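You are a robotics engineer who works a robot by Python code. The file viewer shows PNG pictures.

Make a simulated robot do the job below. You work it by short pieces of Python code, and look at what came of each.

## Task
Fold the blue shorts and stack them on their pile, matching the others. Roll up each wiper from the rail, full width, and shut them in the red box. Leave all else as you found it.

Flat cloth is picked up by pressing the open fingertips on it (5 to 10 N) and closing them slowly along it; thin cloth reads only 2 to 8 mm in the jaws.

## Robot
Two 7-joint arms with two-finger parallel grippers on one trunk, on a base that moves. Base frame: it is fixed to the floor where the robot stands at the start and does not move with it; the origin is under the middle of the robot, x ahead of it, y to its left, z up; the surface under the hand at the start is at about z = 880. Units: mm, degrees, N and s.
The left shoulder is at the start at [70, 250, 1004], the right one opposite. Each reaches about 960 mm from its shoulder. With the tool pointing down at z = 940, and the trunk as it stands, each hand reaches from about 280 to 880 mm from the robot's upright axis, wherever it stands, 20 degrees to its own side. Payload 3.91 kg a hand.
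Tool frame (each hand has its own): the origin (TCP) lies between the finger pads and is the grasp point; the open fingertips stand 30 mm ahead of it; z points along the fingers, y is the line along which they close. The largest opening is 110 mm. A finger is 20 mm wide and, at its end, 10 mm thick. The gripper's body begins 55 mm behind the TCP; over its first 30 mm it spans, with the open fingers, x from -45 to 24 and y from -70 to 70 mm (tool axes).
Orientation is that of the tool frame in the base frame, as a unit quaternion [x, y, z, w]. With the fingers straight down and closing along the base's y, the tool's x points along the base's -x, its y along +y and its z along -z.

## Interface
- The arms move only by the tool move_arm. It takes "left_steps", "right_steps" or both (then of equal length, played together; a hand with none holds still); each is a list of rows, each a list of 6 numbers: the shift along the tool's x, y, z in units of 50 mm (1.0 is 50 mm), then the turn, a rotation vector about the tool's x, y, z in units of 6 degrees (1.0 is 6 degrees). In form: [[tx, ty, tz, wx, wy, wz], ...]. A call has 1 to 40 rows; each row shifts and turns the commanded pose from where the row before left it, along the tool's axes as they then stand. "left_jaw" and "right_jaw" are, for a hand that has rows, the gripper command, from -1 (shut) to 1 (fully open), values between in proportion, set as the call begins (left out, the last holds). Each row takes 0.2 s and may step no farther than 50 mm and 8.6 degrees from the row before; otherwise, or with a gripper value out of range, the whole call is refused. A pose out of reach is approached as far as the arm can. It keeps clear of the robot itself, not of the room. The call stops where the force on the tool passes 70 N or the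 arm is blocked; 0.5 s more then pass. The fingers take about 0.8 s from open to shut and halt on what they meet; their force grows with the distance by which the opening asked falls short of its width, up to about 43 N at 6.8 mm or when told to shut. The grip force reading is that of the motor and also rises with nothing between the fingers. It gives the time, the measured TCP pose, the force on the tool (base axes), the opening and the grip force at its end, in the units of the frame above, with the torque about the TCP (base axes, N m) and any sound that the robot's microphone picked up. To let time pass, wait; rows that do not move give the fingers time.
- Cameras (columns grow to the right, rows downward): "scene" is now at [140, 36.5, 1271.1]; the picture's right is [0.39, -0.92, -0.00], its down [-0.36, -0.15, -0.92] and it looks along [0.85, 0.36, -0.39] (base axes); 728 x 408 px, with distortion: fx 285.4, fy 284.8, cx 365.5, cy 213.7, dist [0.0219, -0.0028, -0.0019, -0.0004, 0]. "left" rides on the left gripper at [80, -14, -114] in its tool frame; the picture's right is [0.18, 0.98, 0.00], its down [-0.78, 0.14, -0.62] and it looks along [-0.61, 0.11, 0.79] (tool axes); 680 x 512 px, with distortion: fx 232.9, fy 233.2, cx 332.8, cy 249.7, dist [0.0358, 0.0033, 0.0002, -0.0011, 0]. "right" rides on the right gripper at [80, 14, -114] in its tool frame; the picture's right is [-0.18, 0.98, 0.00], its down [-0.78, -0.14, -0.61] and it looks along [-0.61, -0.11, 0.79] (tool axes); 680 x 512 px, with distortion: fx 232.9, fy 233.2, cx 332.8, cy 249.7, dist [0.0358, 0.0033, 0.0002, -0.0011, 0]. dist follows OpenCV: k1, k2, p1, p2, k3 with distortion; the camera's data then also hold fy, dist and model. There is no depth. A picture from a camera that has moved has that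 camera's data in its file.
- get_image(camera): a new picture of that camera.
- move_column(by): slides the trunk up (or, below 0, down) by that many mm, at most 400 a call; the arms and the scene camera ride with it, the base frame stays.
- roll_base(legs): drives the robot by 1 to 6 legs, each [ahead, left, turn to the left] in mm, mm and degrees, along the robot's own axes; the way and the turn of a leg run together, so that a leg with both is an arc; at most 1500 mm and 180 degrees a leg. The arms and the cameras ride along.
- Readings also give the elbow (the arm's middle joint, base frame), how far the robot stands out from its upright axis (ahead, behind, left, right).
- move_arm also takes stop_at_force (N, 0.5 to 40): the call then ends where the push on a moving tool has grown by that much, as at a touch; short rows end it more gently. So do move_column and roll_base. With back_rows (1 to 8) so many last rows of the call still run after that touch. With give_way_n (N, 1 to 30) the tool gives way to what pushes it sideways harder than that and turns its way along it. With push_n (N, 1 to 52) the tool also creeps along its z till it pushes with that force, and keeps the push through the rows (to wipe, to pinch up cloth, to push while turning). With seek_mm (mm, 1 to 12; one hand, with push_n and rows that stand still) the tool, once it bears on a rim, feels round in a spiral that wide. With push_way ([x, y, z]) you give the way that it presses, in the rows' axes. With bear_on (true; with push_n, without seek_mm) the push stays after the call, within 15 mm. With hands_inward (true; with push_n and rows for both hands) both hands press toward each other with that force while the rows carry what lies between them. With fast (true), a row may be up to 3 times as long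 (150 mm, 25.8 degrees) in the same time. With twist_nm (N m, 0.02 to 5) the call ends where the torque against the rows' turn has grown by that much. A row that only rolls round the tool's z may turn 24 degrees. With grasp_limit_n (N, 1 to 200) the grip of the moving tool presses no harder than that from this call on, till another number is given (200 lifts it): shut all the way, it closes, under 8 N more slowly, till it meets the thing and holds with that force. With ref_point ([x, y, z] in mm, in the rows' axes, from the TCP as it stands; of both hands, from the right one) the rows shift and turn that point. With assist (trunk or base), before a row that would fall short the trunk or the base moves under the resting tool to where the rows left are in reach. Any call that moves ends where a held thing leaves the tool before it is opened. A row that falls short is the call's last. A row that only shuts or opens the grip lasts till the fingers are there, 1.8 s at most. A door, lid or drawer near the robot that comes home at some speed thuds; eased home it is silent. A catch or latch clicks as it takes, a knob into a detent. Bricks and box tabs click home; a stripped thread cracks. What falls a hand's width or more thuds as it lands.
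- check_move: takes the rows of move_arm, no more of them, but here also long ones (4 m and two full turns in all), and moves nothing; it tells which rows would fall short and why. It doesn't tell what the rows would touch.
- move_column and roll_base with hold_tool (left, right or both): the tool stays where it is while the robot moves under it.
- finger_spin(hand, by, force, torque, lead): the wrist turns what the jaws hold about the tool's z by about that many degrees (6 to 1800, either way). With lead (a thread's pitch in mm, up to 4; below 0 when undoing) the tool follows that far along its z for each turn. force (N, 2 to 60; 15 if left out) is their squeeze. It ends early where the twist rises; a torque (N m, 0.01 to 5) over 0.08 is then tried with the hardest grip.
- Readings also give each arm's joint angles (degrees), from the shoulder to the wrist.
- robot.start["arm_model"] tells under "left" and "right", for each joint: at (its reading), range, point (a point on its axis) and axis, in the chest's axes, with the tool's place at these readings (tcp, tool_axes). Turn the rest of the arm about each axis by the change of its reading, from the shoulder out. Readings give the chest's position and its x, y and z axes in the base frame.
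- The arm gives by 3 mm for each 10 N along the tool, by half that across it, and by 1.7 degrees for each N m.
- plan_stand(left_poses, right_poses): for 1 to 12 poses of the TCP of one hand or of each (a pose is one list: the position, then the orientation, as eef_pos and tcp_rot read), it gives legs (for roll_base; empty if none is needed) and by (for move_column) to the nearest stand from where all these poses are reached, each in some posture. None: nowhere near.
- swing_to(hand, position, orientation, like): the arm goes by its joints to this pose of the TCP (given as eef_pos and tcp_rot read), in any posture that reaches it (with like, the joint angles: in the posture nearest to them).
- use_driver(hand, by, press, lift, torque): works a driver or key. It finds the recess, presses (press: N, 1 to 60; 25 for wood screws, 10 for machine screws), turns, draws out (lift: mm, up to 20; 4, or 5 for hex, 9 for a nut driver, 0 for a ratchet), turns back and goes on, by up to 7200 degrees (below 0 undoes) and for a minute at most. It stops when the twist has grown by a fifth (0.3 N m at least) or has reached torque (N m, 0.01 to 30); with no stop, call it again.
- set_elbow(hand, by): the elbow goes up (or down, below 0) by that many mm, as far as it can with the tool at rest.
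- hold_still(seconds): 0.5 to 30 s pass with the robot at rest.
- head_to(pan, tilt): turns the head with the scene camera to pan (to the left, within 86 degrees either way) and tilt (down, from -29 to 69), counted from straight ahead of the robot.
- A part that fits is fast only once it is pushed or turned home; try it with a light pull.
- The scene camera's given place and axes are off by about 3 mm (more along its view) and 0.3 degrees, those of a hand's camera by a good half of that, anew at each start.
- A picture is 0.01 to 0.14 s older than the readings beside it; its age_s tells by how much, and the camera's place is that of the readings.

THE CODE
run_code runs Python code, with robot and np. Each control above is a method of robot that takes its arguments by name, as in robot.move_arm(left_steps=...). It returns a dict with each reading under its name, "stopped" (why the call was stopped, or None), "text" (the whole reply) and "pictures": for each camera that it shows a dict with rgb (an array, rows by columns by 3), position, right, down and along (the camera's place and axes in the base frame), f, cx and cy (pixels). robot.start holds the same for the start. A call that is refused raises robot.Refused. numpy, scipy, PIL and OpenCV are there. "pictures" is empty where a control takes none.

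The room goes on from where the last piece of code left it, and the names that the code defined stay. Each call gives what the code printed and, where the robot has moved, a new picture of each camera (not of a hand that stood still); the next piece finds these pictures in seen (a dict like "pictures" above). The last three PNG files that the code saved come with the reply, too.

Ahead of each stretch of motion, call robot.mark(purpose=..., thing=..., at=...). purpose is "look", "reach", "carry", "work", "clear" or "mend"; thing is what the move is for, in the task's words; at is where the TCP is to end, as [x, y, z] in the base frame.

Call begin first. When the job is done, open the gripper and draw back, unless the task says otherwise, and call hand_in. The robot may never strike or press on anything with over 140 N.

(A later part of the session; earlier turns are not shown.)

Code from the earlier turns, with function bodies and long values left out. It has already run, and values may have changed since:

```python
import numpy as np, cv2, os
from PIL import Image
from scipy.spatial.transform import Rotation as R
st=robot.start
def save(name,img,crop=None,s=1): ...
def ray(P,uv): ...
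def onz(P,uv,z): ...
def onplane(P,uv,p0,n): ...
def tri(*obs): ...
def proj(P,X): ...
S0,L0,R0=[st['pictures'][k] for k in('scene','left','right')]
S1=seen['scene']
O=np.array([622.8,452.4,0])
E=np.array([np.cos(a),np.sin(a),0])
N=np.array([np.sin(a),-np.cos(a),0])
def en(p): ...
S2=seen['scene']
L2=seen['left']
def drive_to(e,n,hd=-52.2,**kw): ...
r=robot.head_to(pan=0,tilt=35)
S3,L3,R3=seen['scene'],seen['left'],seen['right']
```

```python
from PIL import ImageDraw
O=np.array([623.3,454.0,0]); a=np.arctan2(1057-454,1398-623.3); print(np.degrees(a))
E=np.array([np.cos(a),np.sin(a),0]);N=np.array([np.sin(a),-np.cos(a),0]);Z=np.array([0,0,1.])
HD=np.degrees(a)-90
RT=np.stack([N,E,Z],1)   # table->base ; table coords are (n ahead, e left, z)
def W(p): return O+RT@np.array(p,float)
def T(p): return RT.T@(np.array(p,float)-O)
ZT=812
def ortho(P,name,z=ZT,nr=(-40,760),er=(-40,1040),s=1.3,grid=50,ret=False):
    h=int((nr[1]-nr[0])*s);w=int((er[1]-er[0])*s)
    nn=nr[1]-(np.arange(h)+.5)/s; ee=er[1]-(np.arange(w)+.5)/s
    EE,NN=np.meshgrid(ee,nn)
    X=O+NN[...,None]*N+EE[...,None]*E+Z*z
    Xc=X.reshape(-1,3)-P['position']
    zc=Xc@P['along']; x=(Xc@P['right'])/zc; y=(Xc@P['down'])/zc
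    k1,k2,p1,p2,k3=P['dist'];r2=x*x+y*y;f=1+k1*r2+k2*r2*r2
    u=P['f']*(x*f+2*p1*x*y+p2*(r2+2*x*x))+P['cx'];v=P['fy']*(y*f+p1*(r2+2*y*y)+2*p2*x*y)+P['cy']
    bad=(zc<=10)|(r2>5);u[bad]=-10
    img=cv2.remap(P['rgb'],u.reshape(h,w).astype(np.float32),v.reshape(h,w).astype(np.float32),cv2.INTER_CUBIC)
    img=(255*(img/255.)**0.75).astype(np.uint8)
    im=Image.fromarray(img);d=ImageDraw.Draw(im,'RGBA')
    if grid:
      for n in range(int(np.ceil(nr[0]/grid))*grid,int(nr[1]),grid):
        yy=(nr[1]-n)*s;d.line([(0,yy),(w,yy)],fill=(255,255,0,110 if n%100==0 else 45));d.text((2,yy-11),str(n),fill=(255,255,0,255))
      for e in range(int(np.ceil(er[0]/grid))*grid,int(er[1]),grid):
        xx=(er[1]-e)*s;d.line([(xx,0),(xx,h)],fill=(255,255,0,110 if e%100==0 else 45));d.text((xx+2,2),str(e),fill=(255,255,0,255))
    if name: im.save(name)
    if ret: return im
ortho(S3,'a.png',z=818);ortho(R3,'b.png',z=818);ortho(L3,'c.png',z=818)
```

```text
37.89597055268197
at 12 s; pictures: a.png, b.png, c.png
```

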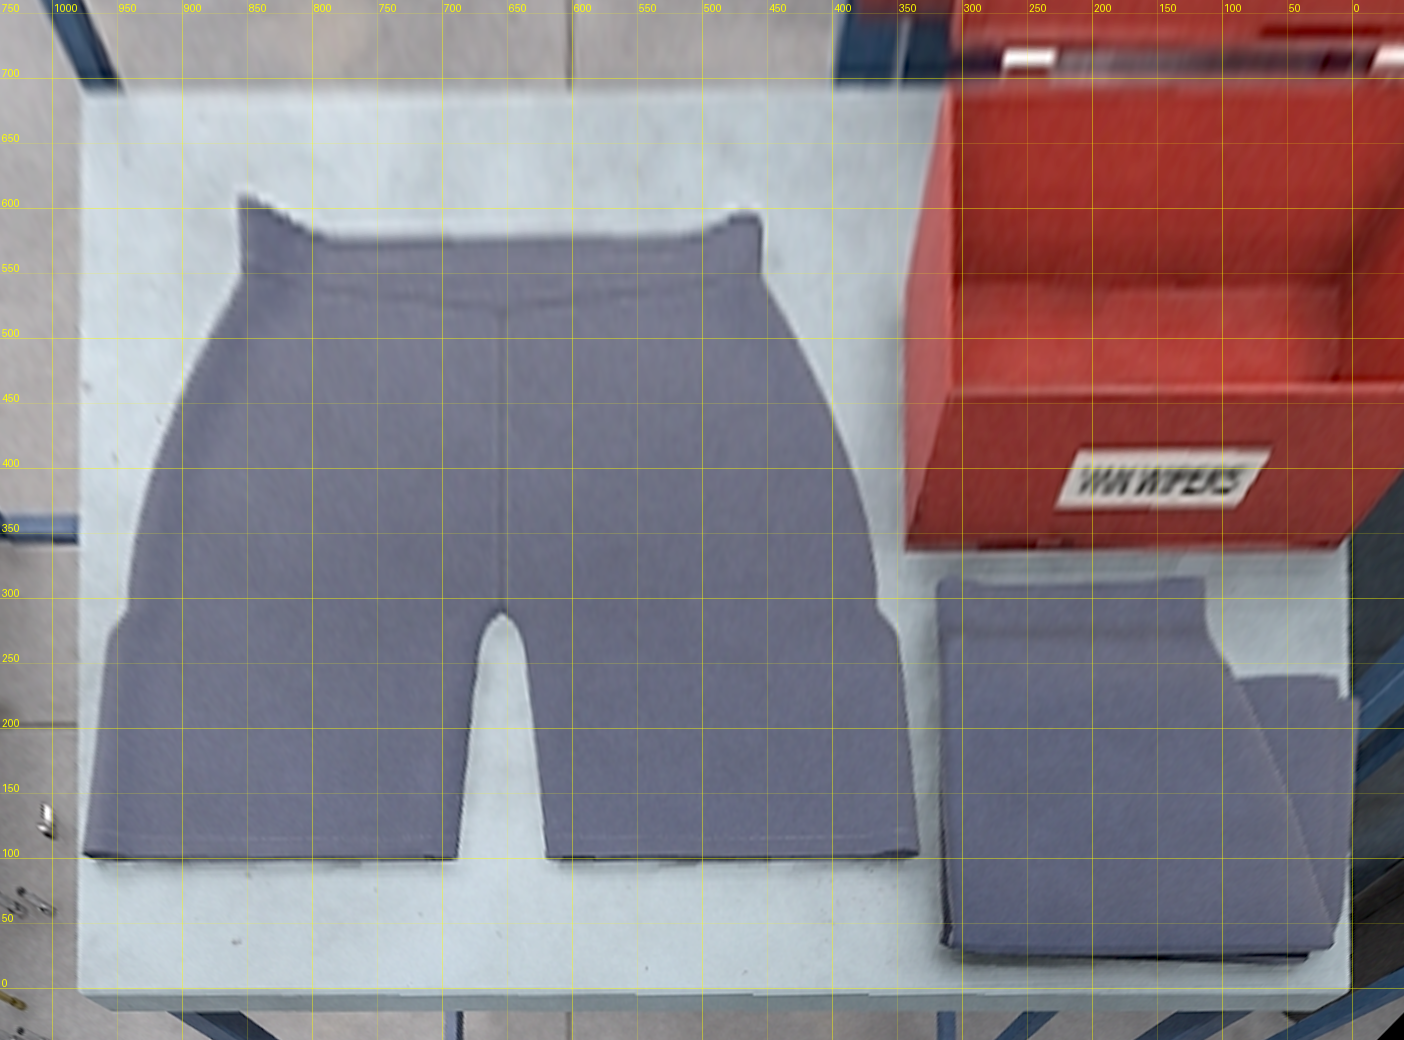

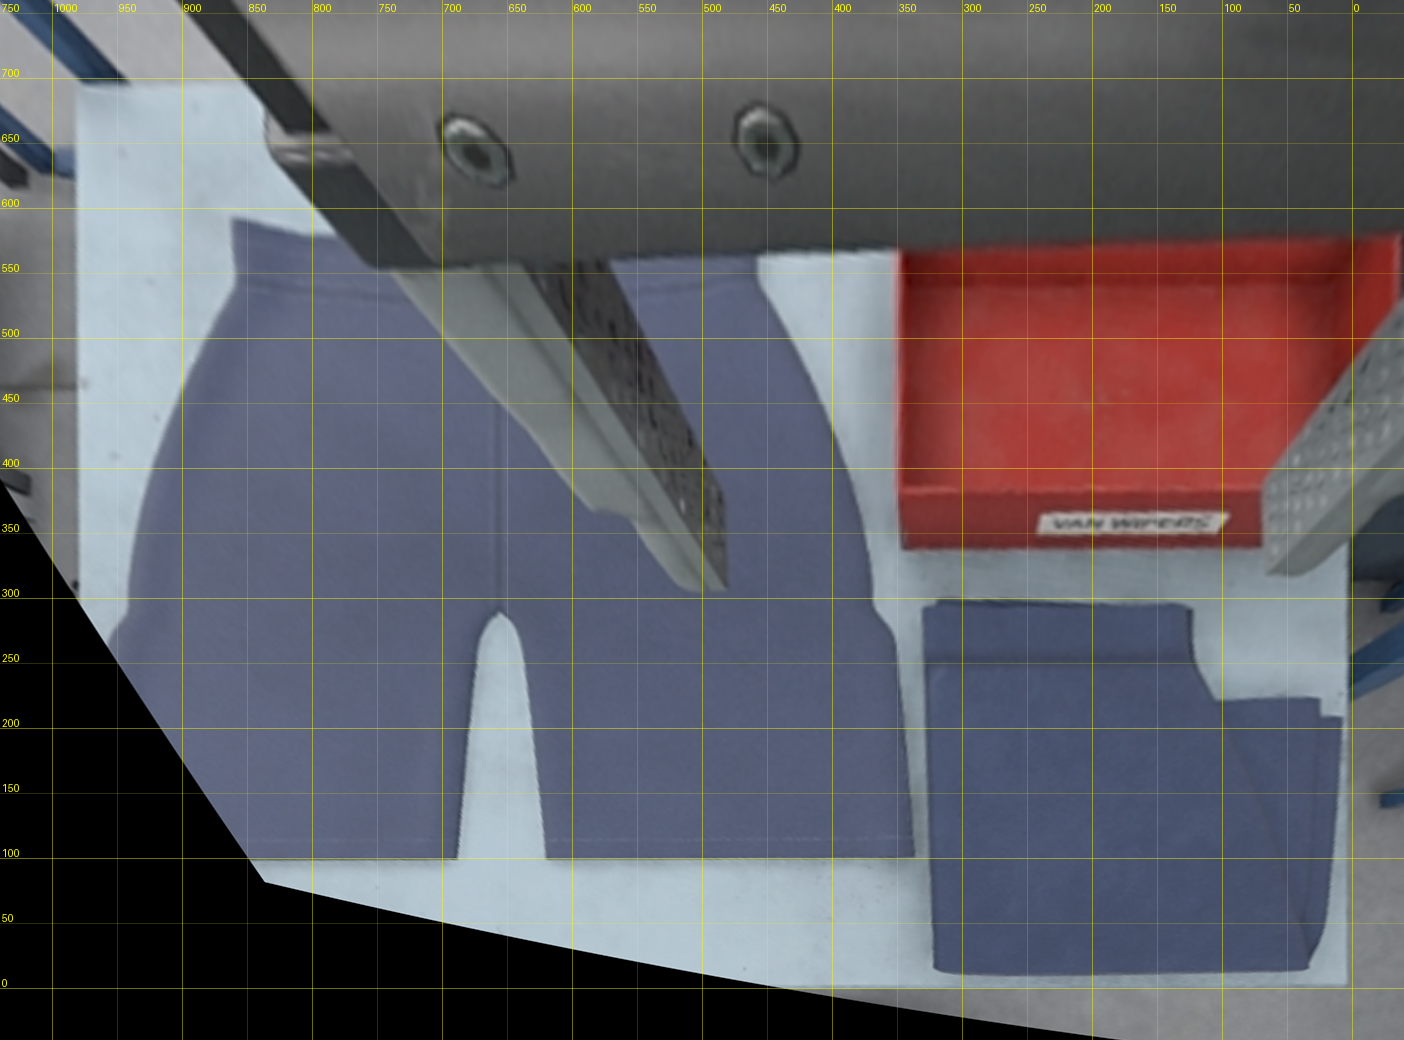

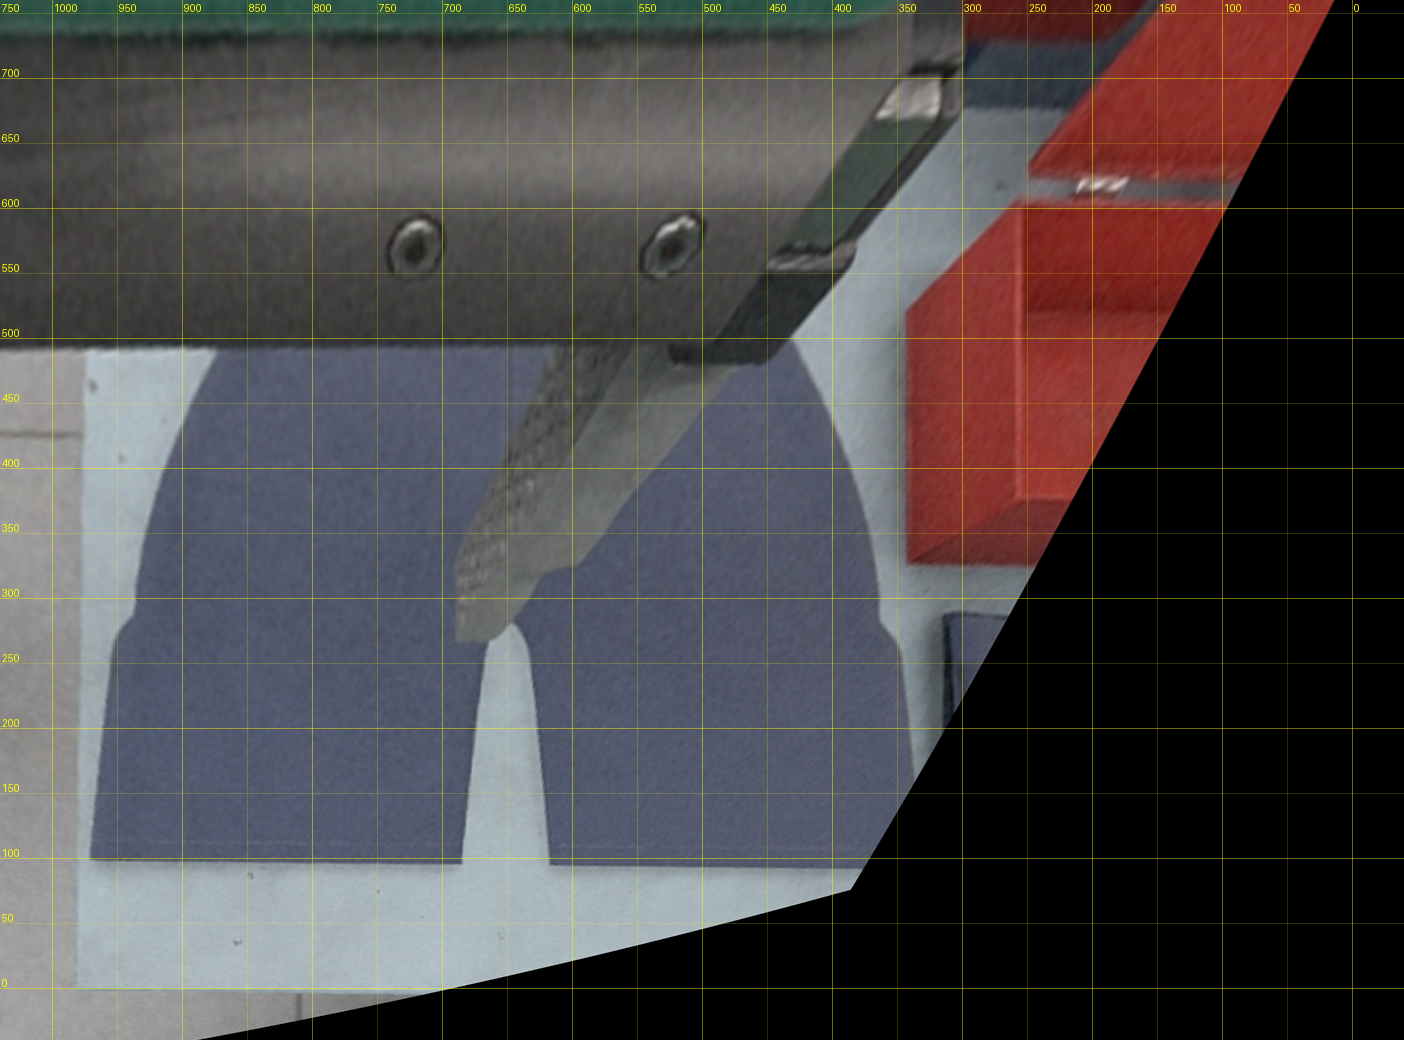

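```python
robot.mark(purpose="look",thing="wipers on the rail",at=list(r['left_eef_pos']))
r=robot.head_to(pan=0,tilt=2)
S4=robot.get_image(camera='scene')['pictures']['scene']
save('a.png',S4['rgb'],(100,40,680,300),3)
```

```text
at 14 s; pictures: scene, a.png
```

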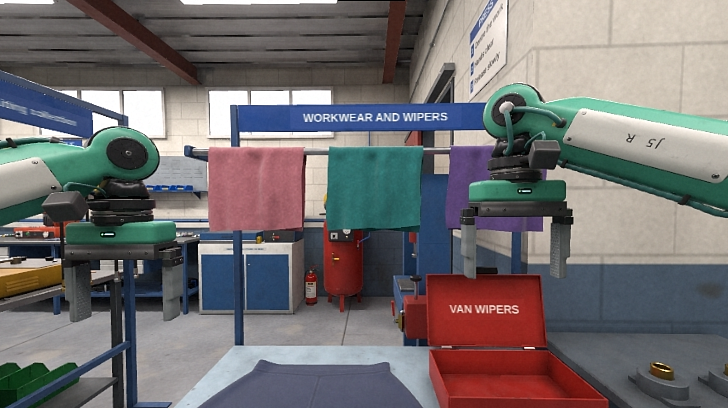

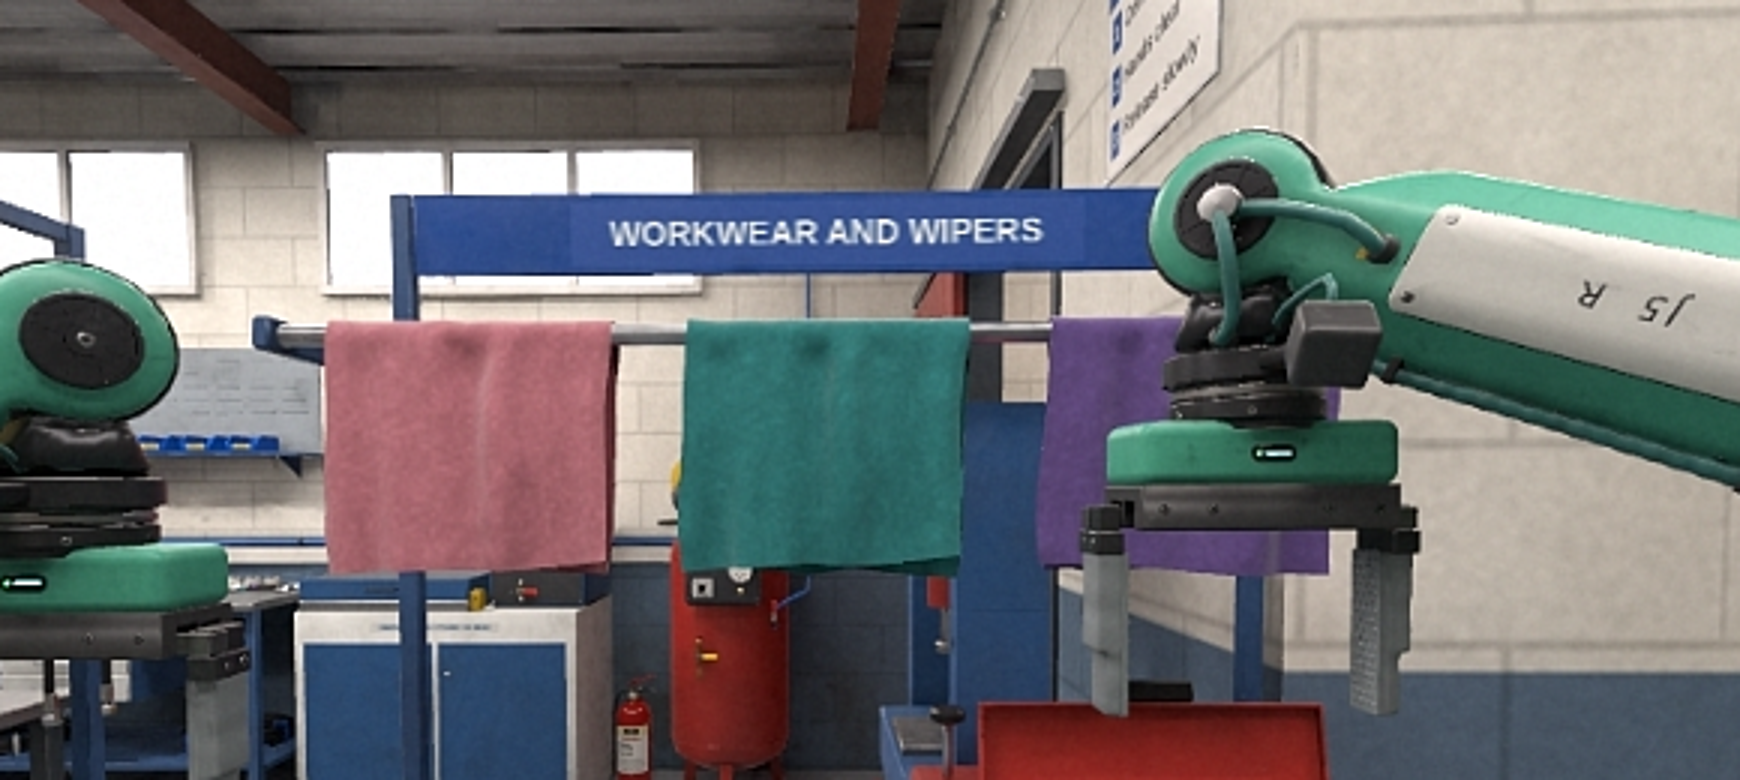

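```python
def tt(*o):
    x,e=tri(*o);return T(x).round(0),e
def c4(x,y): return (100+x/3,40+y/3)
def c0(x,y): return (260+x/4,y/4)
print('green top R',tt((S4,c4(968,319)),(S0,c0(600,133))))
print('green top L',tt((S4,c4(688,319)),(S0,c0(507,178))))
print('green bot L',tt((S4,c4(683,568)),(S0,c0(500,402))))
print('green bot R',tt((S4,c4(958,556)),(S0,c0(583,402))))
print('pink top L',tt((S4,c4(328,322)),(S0,c0(428,215))))
print('pink top R',tt((S4,c4(612,321)),(S0,c0(488,190))))
print('pink bot L',tt((S4,c4(328,570)),(S0,c0(430,398))))
print('purple top L',tt((S4,c4(1053,317)),(S0,c0(640,112))))
print('purple bot L',tt((S4,c4(1040,565)),(S0,c0(622,405))))
print('purple bot R',tt((S4,c4(1328,574)),(S0,c0(760,428))))
print('lid TL',tt((S4,(426.5,274.5)),(S0,c0(710,577))))
print('lid TR',tt((S4,(541,275)),(S0,c0(951,650))))
print('box FL top',tt((S3,(437.5,192.5)),(S0,c0(463,805)),(R3,(359.5,207.5))))
print('box FR top',tt((S3,(575.5,193)),(S0,c0(598,958))))
print('box BR top',tt((S3,(537,158.5)),(S0,c0(845,925))))
print('box BL top',tt((S3,(424,159.5)),(S0,c0(652,785))))
print('pile FL',tt((S3,(420+320/5,190+648/5)),(R3,(130+985/5,10+108/5))))
print('pile FR',tt((S3,(420+1207/5,190+665/5)),(R3,(130+168/5,10+272/5))))
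print('pile BL',tt((S3,(420+127/5,190+160/5)),(R3,(130+1102/5,10+905/5))))
print('pile BR',tt((S3,(420+533/5,190+161/5)),(R3,(130+695/5,10+966/5))))
print('pile hem',tt((S3,(420+840/5,190+264/5)),(R3,(130+435/5,10+858/5))))
print('pile hem2',tt((S3,(420+903/5,190+290/5)),(R3,(130+385/5,10+833/5))))
print(r['chest position'],r['chest axes'],T(r['chest position']))
```

```text
green top R (array([ 457.,  378., 1444.]), [1.1, 1.1])
green top L (array([ 457.,  611., 1443.]), [2.5, 2.5])
green bot L (array([ 458.,  617., 1236.]), [0.4, 0.4])
green bot R (array([ 457.,  384., 1244.]), [2.8, 2.8])
pink top L (array([ 459.,  914., 1441.]), [1.7, 1.7])
pink top R (array([ 458.,  675., 1441.]), [3.1, 3.1])
pink bot L (array([ 465.,  922., 1233.]), [0.4, 0.4])
purple top L (array([ 459.,  307., 1446.]), [0.6, 0.6])
purple bot L (array([ 463.,  314., 1240.]), [0.9, 0.9])
purple bot R (array([ 456.,   79., 1233.]), [0.4, 0.4])
lid TL (array([ 576.,  341., 1090.]), [0.7, 0.7])
lid TR (array([ 576.,    9., 1093.]), [1.1, 1.1])
box FL top (array([325., 343., 885.]), [9.3, 12.2, 19.0])
box FR top (array([335.,  12., 891.]), [0.1, 0.1])
box BR top (array([532.,  12., 891.]), [0.5, 0.5])
box BL top (array([536., 345., 886.]), [0.2, 0.2])
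pile FL (array([ 16., 321., 841.]), [1.3, 1.3])
pile FR (array([ 16.,  46., 842.]), [2.4, 2.4])
pile BL (array([281., 328., 842.]), [2.0, 2.0])
pile BR (array([283., 135., 841.]), [0.6, 0.6])
pile hem (array([216.,  34., 836.]), [2.5, 2.5])
pile hem2 (array([203.,  15., 833.]), [3.1, 3.1])
[772.5, 1086.0, 1003.4] [[0.6273, -0.7787, -0.0036], [0.7787, 0.6273, -0.0005], [0.0026, -0.0025, 1.0]] [-407.1  505.9 1003.4]
at 14 s; pictures: none, as the robot has not moved
```

```python
robot.mark(purpose="look",thing="room under the table",at=list(r['left_eef_pos']))
r=robot.head_to(pan=0,tilt=62)
S5=robot.get_image(camera='scene')['pictures']['scene']
print(T(S5['position']))
save('a.png',S5['rgb'],None,2)
```

```text
[-291.9  508.  1215.5]
at 15 s; pictures: scene, a.png
```

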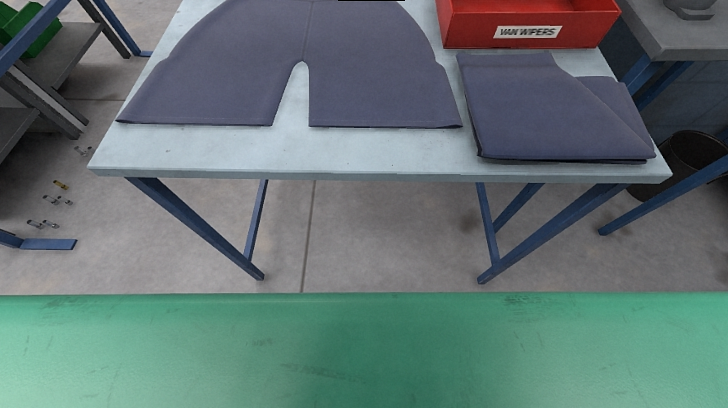

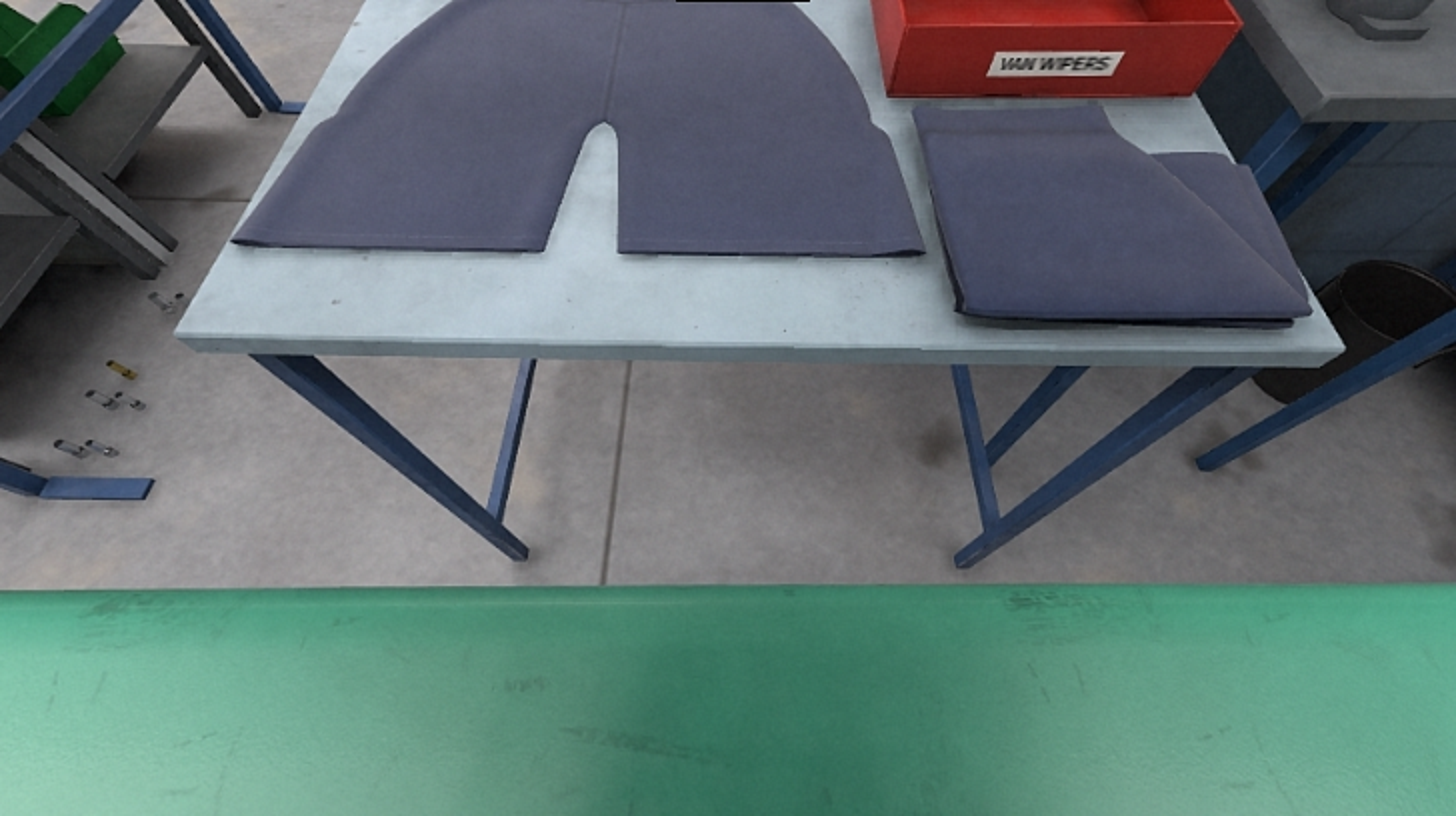

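```python
from scipy.optimize import least_squares
for uv in [(262,280),(481,284),(76,249),(20,248)]: print(T(onz(S5,uv,0)))
AM=st['arm_model']
def rotm(ax,ang):
    x,y,z=ax;c=np.cos(ang);s=np.sin(ang);C=1-c
    return np.array([[c+x*x*C,x*y*C-z*s,x*z*C+y*s],[y*x*C+z*s,c+y*y*C,y*z*C-x*s],[z*x*C-y*s,z*y*C+x*s,c+z*z*C]])
MM={h:dict(at=np.array(AM[h]['at']),pt=np.array(AM[h]['point']),ax=np.array([np.array(v)/np.linalg.norm(v) for v in AM[h]['axis']]),tcp=np.array(AM[h]['tcp']),Rt=np.array(AM[h]['tool_axes']).T,rng=np.array(AM[h]['range'])) for h in AM}
def fk(h,q):
    m=MM[h];Rm=np.eye(3);t=np.zeros(3);pts=[]
    for i in range(7):
        pts.append(Rm@m['pt'][i]+t)
        Ri=rotm(m['ax'][i],np.radians(q[i]-m['at'][i]))
        t=t+Rm@(m['pt'][i]-Ri@m['pt'][i]);Rm=Rm@Ri
    return Rm@m['tcp']+t,Rm@m['Rt'],np.array(pts)
for h in MM:
    m=MM[h];print(h,np.linalg.norm(m['pt'][3]-m['pt'][1]),np.linalg.norm(m['pt'][5]-m['pt'][3]),np.linalg.norm(m['tcp']-m['pt'][5]))
    q=m['at'].copy()
    for q4 in (2,10,20,40,90,144):
        q[3]=q4;p=fk(h,q)[2];print(q4,np.linalg.norm(p[5]-p[1]).round(),end='; ')
    print()
print(r['left_joint angles'],r['right_joint angles'])
```

```text
[ 20.9 955.    0. ]
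[19.1 21.8  0. ]
[ 148.4 1797.5    0. ]
[ 149.1 2038.7    0. ]
left 400.458462265439 370.49775977730286 190.00178946525742
2 770.0; 10 770.0; 20 765.0; 40 737.0; 90 573.0; 144 277.0; 
right 400.43244124321393 370.51071509471893 190.00739459294735
2 770.0; 10 770.0; 20 765.0; 40 737.0; 90 573.0; 144 277.0; 
[135.3, 47.1, -100.7, 84.5, 119.6, -115.5, 41.2] [136.7, 31.6, -97.8, 76.1, -54.3, 115.2, -130.5]
at 15 s; pictures: none, as the robot has not moved
```

```python
from scipy.interpolate import PchipInterpolator
R0T=np.array([[-1,0,0],[0,1,0],[0,0,-1.]]).T
def RT_(pitch=0,lean=0,yaw=0):
    return (R.from_euler('z',yaw,degrees=True)*R.from_euler('x',lean,degrees=True)*R.from_euler('y',-pitch,degrees=True)).as_matrix()@R0T
def tip(n,e,z,pitch=0,lean=0,yaw=0,Rm=None):
    """pose (table axes) whose fingertip middle is at n,e,z"""
    if Rm is None: Rm=RT_(pitch,lean,yaw)
    return (np.array([n,e,z],float)-30*Rm[:,2],Rm)
def cur(h):
    return (T(r[h+'_eef_pos']),RT.T@R.from_quat(r[h+'_tcp_rot']).as_matrix())
def curtip(h):
    p,Rm=cur(h);return p+30*Rm[:,2]
def sample(ways,step=40,rot=8.0):
    hs=list(ways);K=len(ways[hs[0]])
    d=np.zeros(K)
    for k in range(1,K):
        d[k]=d[k-1]+max(0.3,max(max(np.linalg.norm(ways[h][k][0]-ways[h][k-1][0])/step,np.degrees(R.from_matrix(ways[h][k-1][1].T@ways[h][k][1]).magnitude())/rot) for h in hs))
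    ts=np.linspace(0,d[-1],600);D={}
    for h in hs:
        P=PchipInterpolator(d,np.array([w[0]+30*w[1][:,2] for w in ways[h]]))(ts)
        Q=np.array([R.from_matrix(w[1]).as_quat() for w in ways[h]])
        for k in range(1,K):
            if Q[k]@Q[k-1]<0: Q[k]*=-1
        Rr=R.from_quat(PchipInterpolator(d,Q)(ts))
        D[h]=(P-30*Rr.as_matrix()[:,:,2],Rr)
    c=np.max([np.maximum(np.linalg.norm(np.diff(D[h][0],axis=0),axis=1)/step,np.degrees((D[h][1][:-1].inv()*D[h][1][1:]).magnitude())/rot) for h in hs],0)
    c=np.r_[0,np.cumsum(c+1e-9)];n=max(1,int(np.ceil(c[-1]*1.03)))
    idx=np.clip(np.searchsorted(c,np.linspace(0,c[-1],n+1)),0,599);idx[-1]=599;idx[0]=0
    return {h:[(D[h][0][i],D[h][1][i].as_matrix()) for i in idx] for h in hs}
def torows(ps):
    return [[float(v) for v in np.r_[a[1].T@(b[0]-a[0])/50,np.degrees(R.from_matrix(a[1].T@b[1]).as_rotvec())/6]] for a,b in zip(ps[:-1],ps[1:])]
def mk(left=None,right=None,step=40,rot=8.0):
    ways={h:[cur(h)]+list(w) for h,w in(('left',left),('right',right)) if w}
    return {h+'_steps':torows(p) for h,p in sample(ways,step,rot).items()}
def show(hs=('left','right')):
    if r.get('stopped'): print('STOPPED',r['stopped'])
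    for h in hs:
        p,Rm=cur(h)
        print(h,'tip',curtip(h),'z',np.round(Rm[:,2]*100),'y',np.round(Rm[:,1]*100),'F',RT.T@np.array(r[h+'_ft_force']),'w',r[h+'_grip_width'],'g',r[h+'_finger_force'],'elb',T(r[h+'_elbow']).round(),'q',np.round(r[h+'_joint angles']).astype(int))
    x,y,hd=r['robot x, y, heading'];print('base',T([x,y,r['chest position'][2]]),round(hd-HD,1),'t',r['time_s'])
    for l in r['text'].split('\n'):
        if l.split(':')[0] not in st and l.strip(): print('  >',l)
def go(left=None,right=None,step=40,rot=8.0,hold=0,**kw):
    global r
    a=mk(left,right,step,rot)
    for k in a: a[k]+=[[0.]*6]*hold
    n=len(next(iter(a.values())))
    for i in range(0,n,40):
        r=robot.move_arm(**{k:v[i:i+40] for k,v in a.items()},**kw)
        if r['stopped']: break
    return r
def chk(left=None,right=None,step=48,rot=8.4):
    a=mk(left,right,step,rot)
    if len(next(iter(a.values())))>40: a=mk(left,right,step*3,rot*3)
    print(robot.check_move(**a)['text'])
def mark(p,thing,pose): robot.mark(purpose=p,thing=thing,at=[float(v) for v in W(pose[0])])
def jaw(w): return float(np.clip(w/55-1,-1,1))
def base_to(n,e,hd,**kw):
    global r
    r=drive_to(e,n,HD+hd,**kw);return r
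# own IK for planning
def ik(h,pose,stand,q0,w=0.02):
    n,e,hd,zc=stand;Rc=R.from_euler('z',hd,degrees=True).as_matrix();c=np.array([n,e,zc])
    p=Rc.T@(pose[0]-c);Rm=Rc.T@pose[1];rg=MM[h]['rng']
    def f(q):
        t,Rr,_=fk(h,q);return np.r_[t-p,200*R.from_matrix(Rm.T@Rr).as_rotvec(),w*(q-q0)]
    s=least_squares(f,np.clip(q0,rg[:,0]+.1,rg[:,1]-.1),bounds=(rg[:,0],rg[:,1]))
    pts=fk(h,s.x)[2]@Rc.T+c
    return s.x,np.linalg.norm(s.fun[:6]),pts
def segd(a,b,c,d):
    t=np.linspace(0,1,15)[:,None];A=a+t*(b-a);B=c+t*(d-c);return np.linalg.norm(A[:,None]-B[None],axis=2).min()
def sim(ways,stand,q,step=80,verbose=True):
    ps=sample(ways,step,16);q=dict(q);worst=1e9;we=0
    for i in range(len(next(iter(ps.values())))):
        C={}
        for h in ps:
            q[h],er,pts=ik(h,ps[h][i],stand,q[h]);we=max(we,er)
            C[h]=[(pts[1],pts[3],70),(pts[3],pts[5],55),(pts[5],ps[h][i][0]-70*ps[h][i][1][:,2],75)];C[h+'e']=pts[3]
        if len(ps)==2: worst=min(worst,min(segd(a,b,c,d)-ra-rb for a,b,ra in C['left'] for c,d,rb in C['right']))
    if verbose: print('err',round(we,1),'clear',round(worst),*[(h,q[h].round().astype(int),C[h+'e'].round()) for h in ps])
    return q
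qs={h:np.array(r[h+'_joint angles']) for h in MM}
for zc in(1004,1120):
    stA=(-300,560,35,zc);stB=(-300,300,35,zc)
    def startpose(h,stand):
        t,Rr,_=fk(h,qs[h]);Rc=R.from_euler('z',stand[2],degrees=True).as_matrix();return(Rc@t+np.array([stand[0],stand[1],stand[3]]),Rc@Rr)
    gL=tip(135,940,815);gR=tip(545,825,815,25)
    q=sim({'left':[startpose('left',stA),gL],'right':[startpose('right',stA),tip(400,800,950,25),gR]},stA,qs)
    q=sim({'left':[gL,tip(135,785,1050)],'right':[gR,tip(545,785,940,30)]},stA,q)
    q=sim({'left':[tip(135,525,1050),tip(135,370,830,0,35)],'right':[tip(545,525,940,30),tip(545,485,830,25,25)]},stB,q)
```

```text
Traceback (most recent call last):
  File "code14", line 89, in <module>
    q=sim({'left':[startpose('left',stA),gL],'right':[startpose('right',stA),tip(400,800,950,25),gR]},stA,qs)
  File "code14", line 74, in sim
    ps=sample(ways,step,16);q=dict(q);worst=1e9;we=0
  File "code14", line 21, in sample
    P=PchipInterpolator(d,np.array([w[0]+30*w[1][:,2] for w in ways[h]]))(ts)
      ~~~~~~~~~~~~~~~~~^^^^^^^^^^^^^^^^^^^^^^^^^^^^^^^^^^^^^^^^^^^^^^^^^^
ValueError: The length of `y` along `axis`=0 doesn't match the length of `x`
at 15 s; pictures: none, as the robot has not moved
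```

```python
for zc in(1004,1120):
    stA=(-300,560,35,zc);stB=(-300,300,35,zc)
    gL=tip(135,940,815);gR=tip(545,825,815,25)
    q=sim({'left':[startpose('left',stA),tip(100,970,950),gL],'right':[startpose('right',stA),tip(400,800,950,25),gR]},stA,qs)
    q=sim({'left':[gL,tip(135,785,1050)],'right':[gR,tip(545,785,940,30)]},stA,q)
    q=sim({'left':[tip(135,525,1050),tip(135,370,830,0,35)],'right':[tip(545,525,940,30),tip(545,485,830,25,25)]},stB,q)
```

```text
err 0.0 clear 120 ('left', array([ 106,   24, -107,   97,  104,  -79,   34]), array([-177., 1128., 1103.])) ('right', array([ 102,   21, -118,   55,  -90,   69, -109]), array([ 275.,  506., 1079.]))
err 0.0 clear 138 ('left', array([124,   9, -92,  87, 123, -95,  44]), array([-142., 1027., 1227.])) ('right', array([ 114,   26, -118,   63,  -92,   75, -109]), array([ 267.,  455., 1147.]))
err 11.6 clear 15 ('left', array([  97,  -23,  -94,   86,   87, -115,   71]), array([   4.,  604., 1051.])) ('right', array([ 105,   45, -115,   80,  -95,   48, -100]), array([ 288.,   75., 1076.]))
err 0.0 clear 121 ('left', array([  96,   22, -112,   95,   95,  -70,   36]), array([-160., 1129., 1157.])) ('right', array([  93,   19, -119,   52,  -95,   61, -106]), array([ 278.,  520., 1133.]))
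err 0.0 clear 142 ('left', array([115,  10, -96,  96, 114, -86,  49]), array([-122., 1051., 1286.])) ('right', array([ 106,   27, -120,   67,  -97,   67, -102]), array([ 282.,  458., 1213.]))
err 11.7 clear 45 ('left', array([  80,  -23,  -99,   84,   70, -115,   71]), array([   2.,  603., 1055.])) ('right', array([  96,   43, -117,   78, -103,   38,  -94]), array([ 296.,   92., 1143.]))
at 15 s; pictures: none, as the robot has not moved
```

```python
zc=1120
for hd,eA,eB in [(35,520,230),(25,560,260),(25,520,230),(15,560,260),(25,560,300)]:
    print('--',hd,eA,eB)
    stA=(-300,eA,hd,zc);stB=(-300,eB,hd,zc);dd=(eA-eB)/2
    q=sim({'left':[startpose('left',stA),tip(100,970,950),gL],'right':[startpose('right',stA),tip(400,800,950,25),gR]},stA,qs)
    q=sim({'left':[gL,tip(135,655+dd,1050)],'right':[gR,tip(545,655+dd,940,30)]},stA,q,verbose=False)
    q=sim({'left':[tip(135,655-dd,1050),tip(135,370,830,0,25)],'right':[tip(545,655-dd,940,30),tip(545,485,830,25,25)]},stB,q)
```

```text
-- 35 520 230
err 0.0 clear 118 ('left', array([  96,   26, -111,   93,   95,  -71,   31]), array([-177., 1101., 1154.])) ('right', array([  91,   12, -119,   41,  -92,   62, -110]), array([ 259.,  526., 1118.]))
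err 0.0 clear 78 ('left', array([ 105,  -18, -116,   91,   96,  -83,   70]), array([ -10.,  567., 1209.])) ('right', array([  94,   34, -116,   69, -100,   39,  -94]), array([ 297.,   89., 1137.]))
-- 25 560 260
err 0.0 clear 118 ('left', array([  98,   36, -114,  104,   92,  -70,   41]), array([-139., 1155., 1161.])) ('right', array([  88,   -1, -117,   29,  -90,   62, -119]), array([ 219.,  550., 1099.]))
err 0.0 clear 64 ('left', array([ 105,  -12, -116,   96,   97,  -84,   78]), array([  38.,  585., 1211.])) ('right', array([  91,   22, -113,   60,  -94,   39, -103]), array([ 264.,  102., 1124.]))
-- 25 520 230
err 7.0 clear 119 ('left', array([  98,   40, -114,  102,   92,  -71,   36]), array([-160., 1127., 1157.])) ('right', array([  83,  -13, -115,    6,  -86,   62, -130]), array([ 167.,  579., 1065.]))
err 55.1 clear -76 ('left', array([ 104,   -7, -117,   99,   95,  -84,   77]), array([  32.,  584., 1210.])) ('right', array([  82,   -6,  -96,    2,  -78,   58, -145]), array([ 195.,  253., 1068.]))
-- 15 560 260
err 22.0 clear 117 ('left', array([ 100,   51, -117,  113,   89,  -70,   46]), array([-123., 1175., 1160.])) ('right', array([  82,  -20, -116,    6,  -85,   59, -133]), array([ 141.,  579., 1064.]))
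err 32.1 clear -90 ('left', array([ 104,   -1, -118,  104,   96,  -85,   85]), array([  82.,  595., 1211.])) ('right', array([  82,  -14, -101,    2,  -73,   54, -147]), array([ 165.,  246., 1065.]))
-- 25 560 300
err 0.0 clear 118 ('left', array([  98,   36, -114,  104,   92,  -70,   41]), array([-139., 1155., 1161.])) ('right', array([  88,   -1, -117,   29,  -90,   62, -119]), array([ 219.,  550., 1099.]))
err 0.0 clear 55 ('left', array([ 105,  -17, -116,   92,  100,  -85,   79]), array([  44.,  588., 1209.])) ('right', array([  93,   27, -114,   66,  -95,   38, -103]), array([ 266.,  103., 1131.]))
at 15 s; pictures: none, as the robot has not moved
```

```python
mark("reach","blue shorts",tip(135,940,900))
base_to(-300,535,34)
print(r['stopped'])
r=robot.move_column(by=110,hold_tool='both')
r=robot.head_to(pan=-22,tilt=42)
show()
chk(left=[tip(120,960,960),tip(135,940,835)],right=[tip(420,790,980,25),tip(545,825,835,25)])
```

```text
leg [115.6  -6.9  33.3]
None
left tip [ -58.5 1114.3 1148.7] z [  -1.   -0. -100.] y [-59.  81.   0.] F [-0.5  0.2 -0.2] w 109.9 g 0.2 elb [-415. 1147. 1270.] q [ 129   54 -104   98  115 -105   44]
right tip [ 255.4  690.7 1203.2] z [   0.   -0. -100.] y [-59.  81.  -0.] F [0.1 0.1 0. ] w 109.9 g 0.1 elb [ 240.  331. 1325.] q [ 131   38 -100   92  -58  104 -126]
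base [-302.6  531.3 1114.5] 36.1 t 21.1
every row is in reach
at 21 s; pictures: scene, right, left
```

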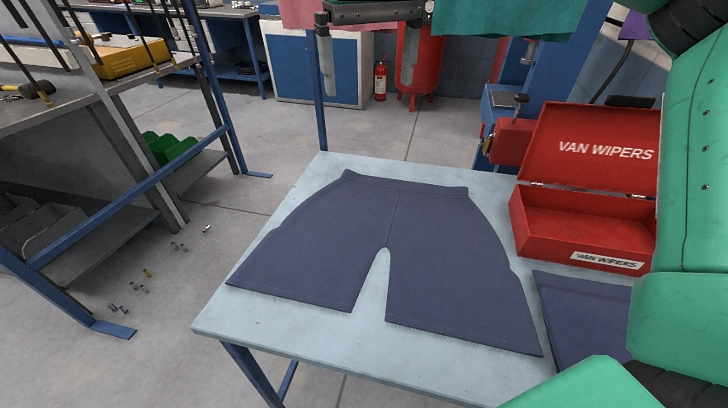

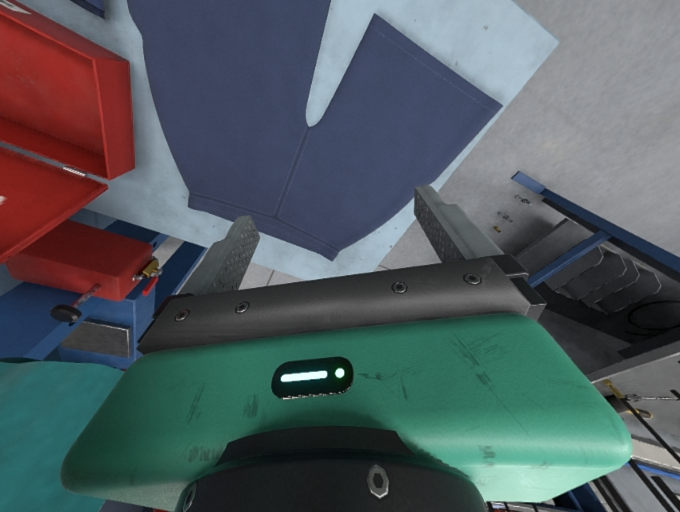

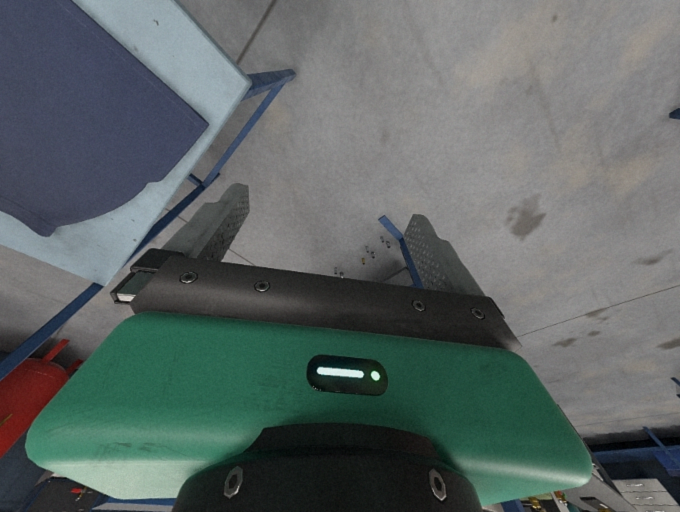

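```python
S6,L6,R6=seen['scene'],seen['left'],seen['right']
print('hem corner',tt((S6,(224.5,282.5)),(L6,(209.5,124.5)),(R6,(503,106))))
print('waist corner',tt((S6,(346,168)),(L6,(47,236)),(R6,(334,261))))
print('waist corner R',tt((S6,(467.5,187.5)),(R6,(187,207))))
print('table FL',tt((S6,(191.5,326.5)),(L6,(252,81)),(R6,(559,42))))
ortho(R6,'a.png',z=818,er=(300,1040),nr=(-20,700));ortho(L6,'b.png',z=818,er=(300,1040),nr=(-20,700))
```

```text
hem corner (array([ 99., 967., 826.]), [1.3, 2.4, 3.0])
waist corner (array([569., 841., 838.]), [4.6, 7.8, 8.5])
waist corner R (array([597., 449., 812.]), [0.6, 0.6])
table FL (array([ -1., 980., 811.]), [2.2, 4.7, 3.2])
at 21 s; pictures: a.png, b.png
```

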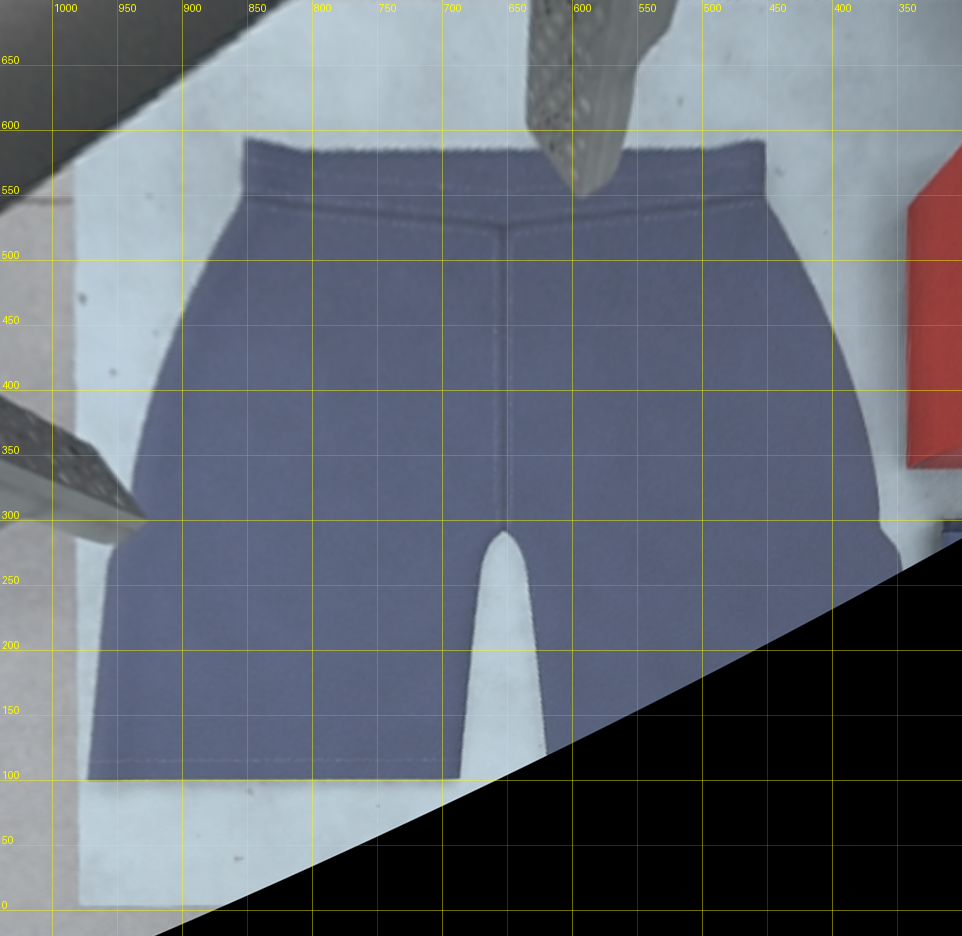

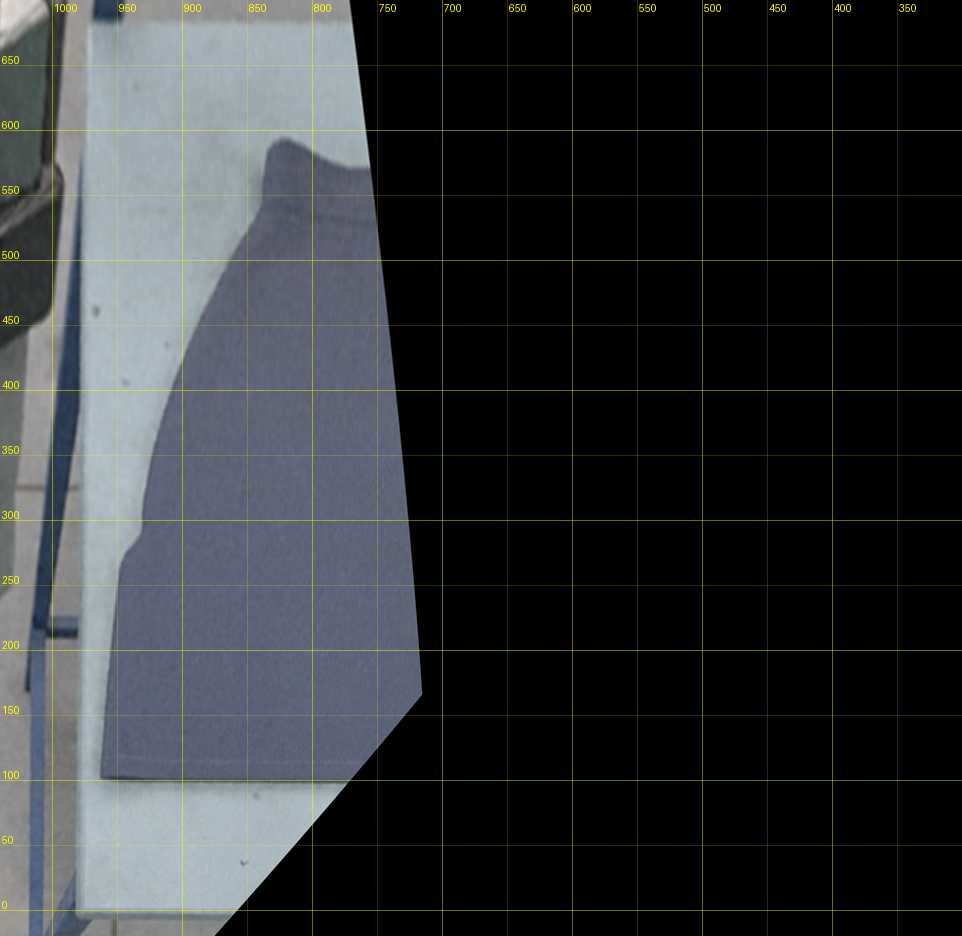

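```python
gL=tip(135,932,830);gR=tip(550,817,834,25)
mark("reach","blue shorts",gL)
go(left=[tip(115,945,930),gL],right=[tip(450,795,950,25),gR],left_jaw=jaw(50),right_jaw=jaw(50))
show()
Zr=[[0.]*6]
r=robot.move_arm(left_steps=Zr*3,right_steps=Zr*3,push_n=7)
show()
```

```text
left tip [134.4 932.6 831.3] z [   0.    0. -100.] y [  0. 100.   0.] F [-0.1 -0.  -0.5] w 49.7 g 0.1 elb [-174. 1111. 1165.] q [  99   23 -111   96   96  -72   34]
right tip [549.3 817.  834.4] z [ 42.   0. -91.] y [ -0. 100.   0.] F [0.2 0.1 0.4] w 50.5 g 0.1 elb [ 280.  501. 1139.] q [  95   20 -117   52  -95   64 -106]
base [-302.6  531.3 1113. ] 36.1 t 25.1
  > left joints allow a turn about the tool's z of: [200.0, -140.0]
  > right joints allow a turn about the tool's z of: [280.0, -60.0]
left tip [134.6 932.5 822.9] z [   0.    0. -100.] y [  0. 100.   0.] F [-0.2 -0.5 -0.1] w 49.7 g 0.1 elb [-174. 1110. 1160.] q [  98   23 -111   96   96  -72   34]
right tip [552.5 817.3 827.9] z [ 42.   0. -91.] y [ -0. 100.   0.] F [-0.2 -0.6  1.7] w 50.5 g 0.2 elb [ 280.  504. 1134.] q [  94   19 -117   51  -95   63 -107]
base [-302.6  531.3 1113. ] 36.1 t 26.1
  > left_mean force: [-0.23, -0.17, -0.36]
  > right_mean force: [0.01, -0.14, 0.66]
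  > left joints allow a turn about the tool's z of: [200.0, -140.0]
  > right joints allow a turn about the tool's z of: [280.0, -60.0]
at 26 s; pictures: scene, right, left
```

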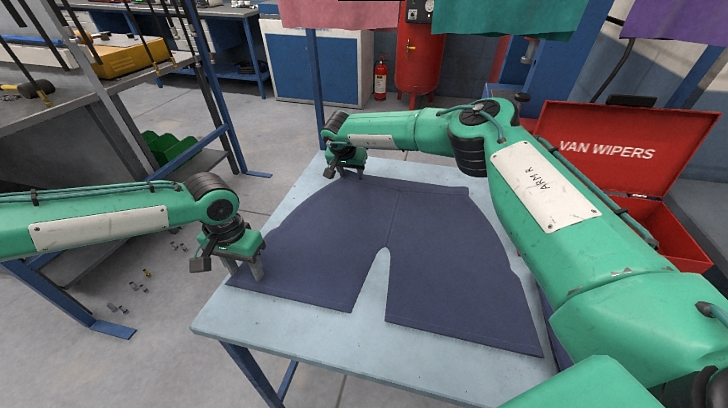

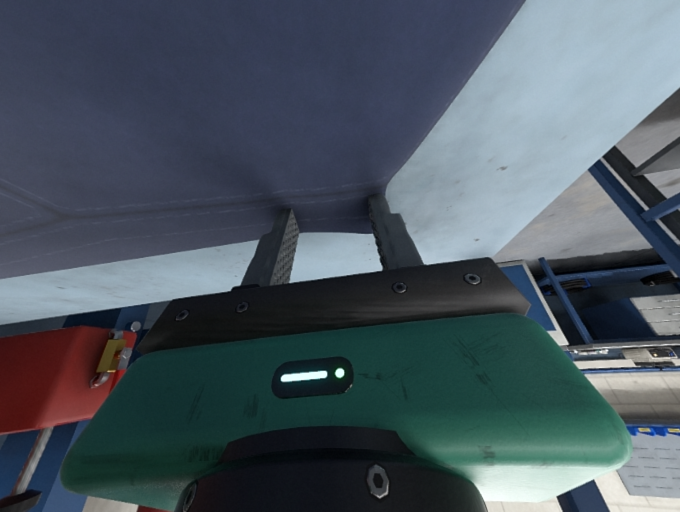

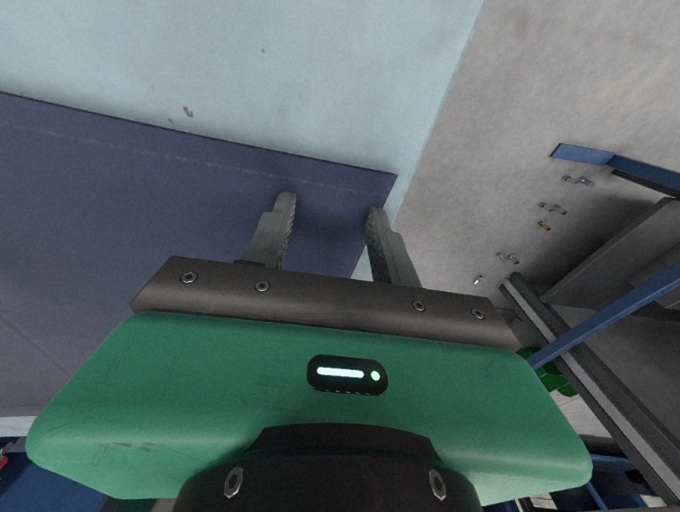

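```python
r=robot.move_arm(left_steps=Zr*7,right_steps=Zr*7,push_n=7)
show()
```

```text
left tip [134.8 931.9 821.7] z [   1.   -0. -100.] y [  0. 100.  -0.] F [-0.6  0.4  7.9] w 49.7 g 0.0 elb [-172. 1111. 1157.] q [  98   23 -111   95   96  -71   34]
right tip [553.1 817.6 827.4] z [ 42.   0. -91.] y [ -0. 100.   0.] F [-1.6 -1.1  5.9] w 50.5 g 0.1 elb [ 279.  507. 1131.] q [  94   19 -117   50  -95   63 -108]
base [-302.6  531.3 1113.1] 36.1 t 27.7
  > left_mean force: [0.16, 0.54, 6.1]
  > right_mean force: [-1.55, 0.59, 5.39]
  > left joints allow a turn about the tool's z of: [200.0, -140.0]
  > right joints allow a turn about the tool's z of: [280.0, -60.0]
at 28 s; pictures: scene
```

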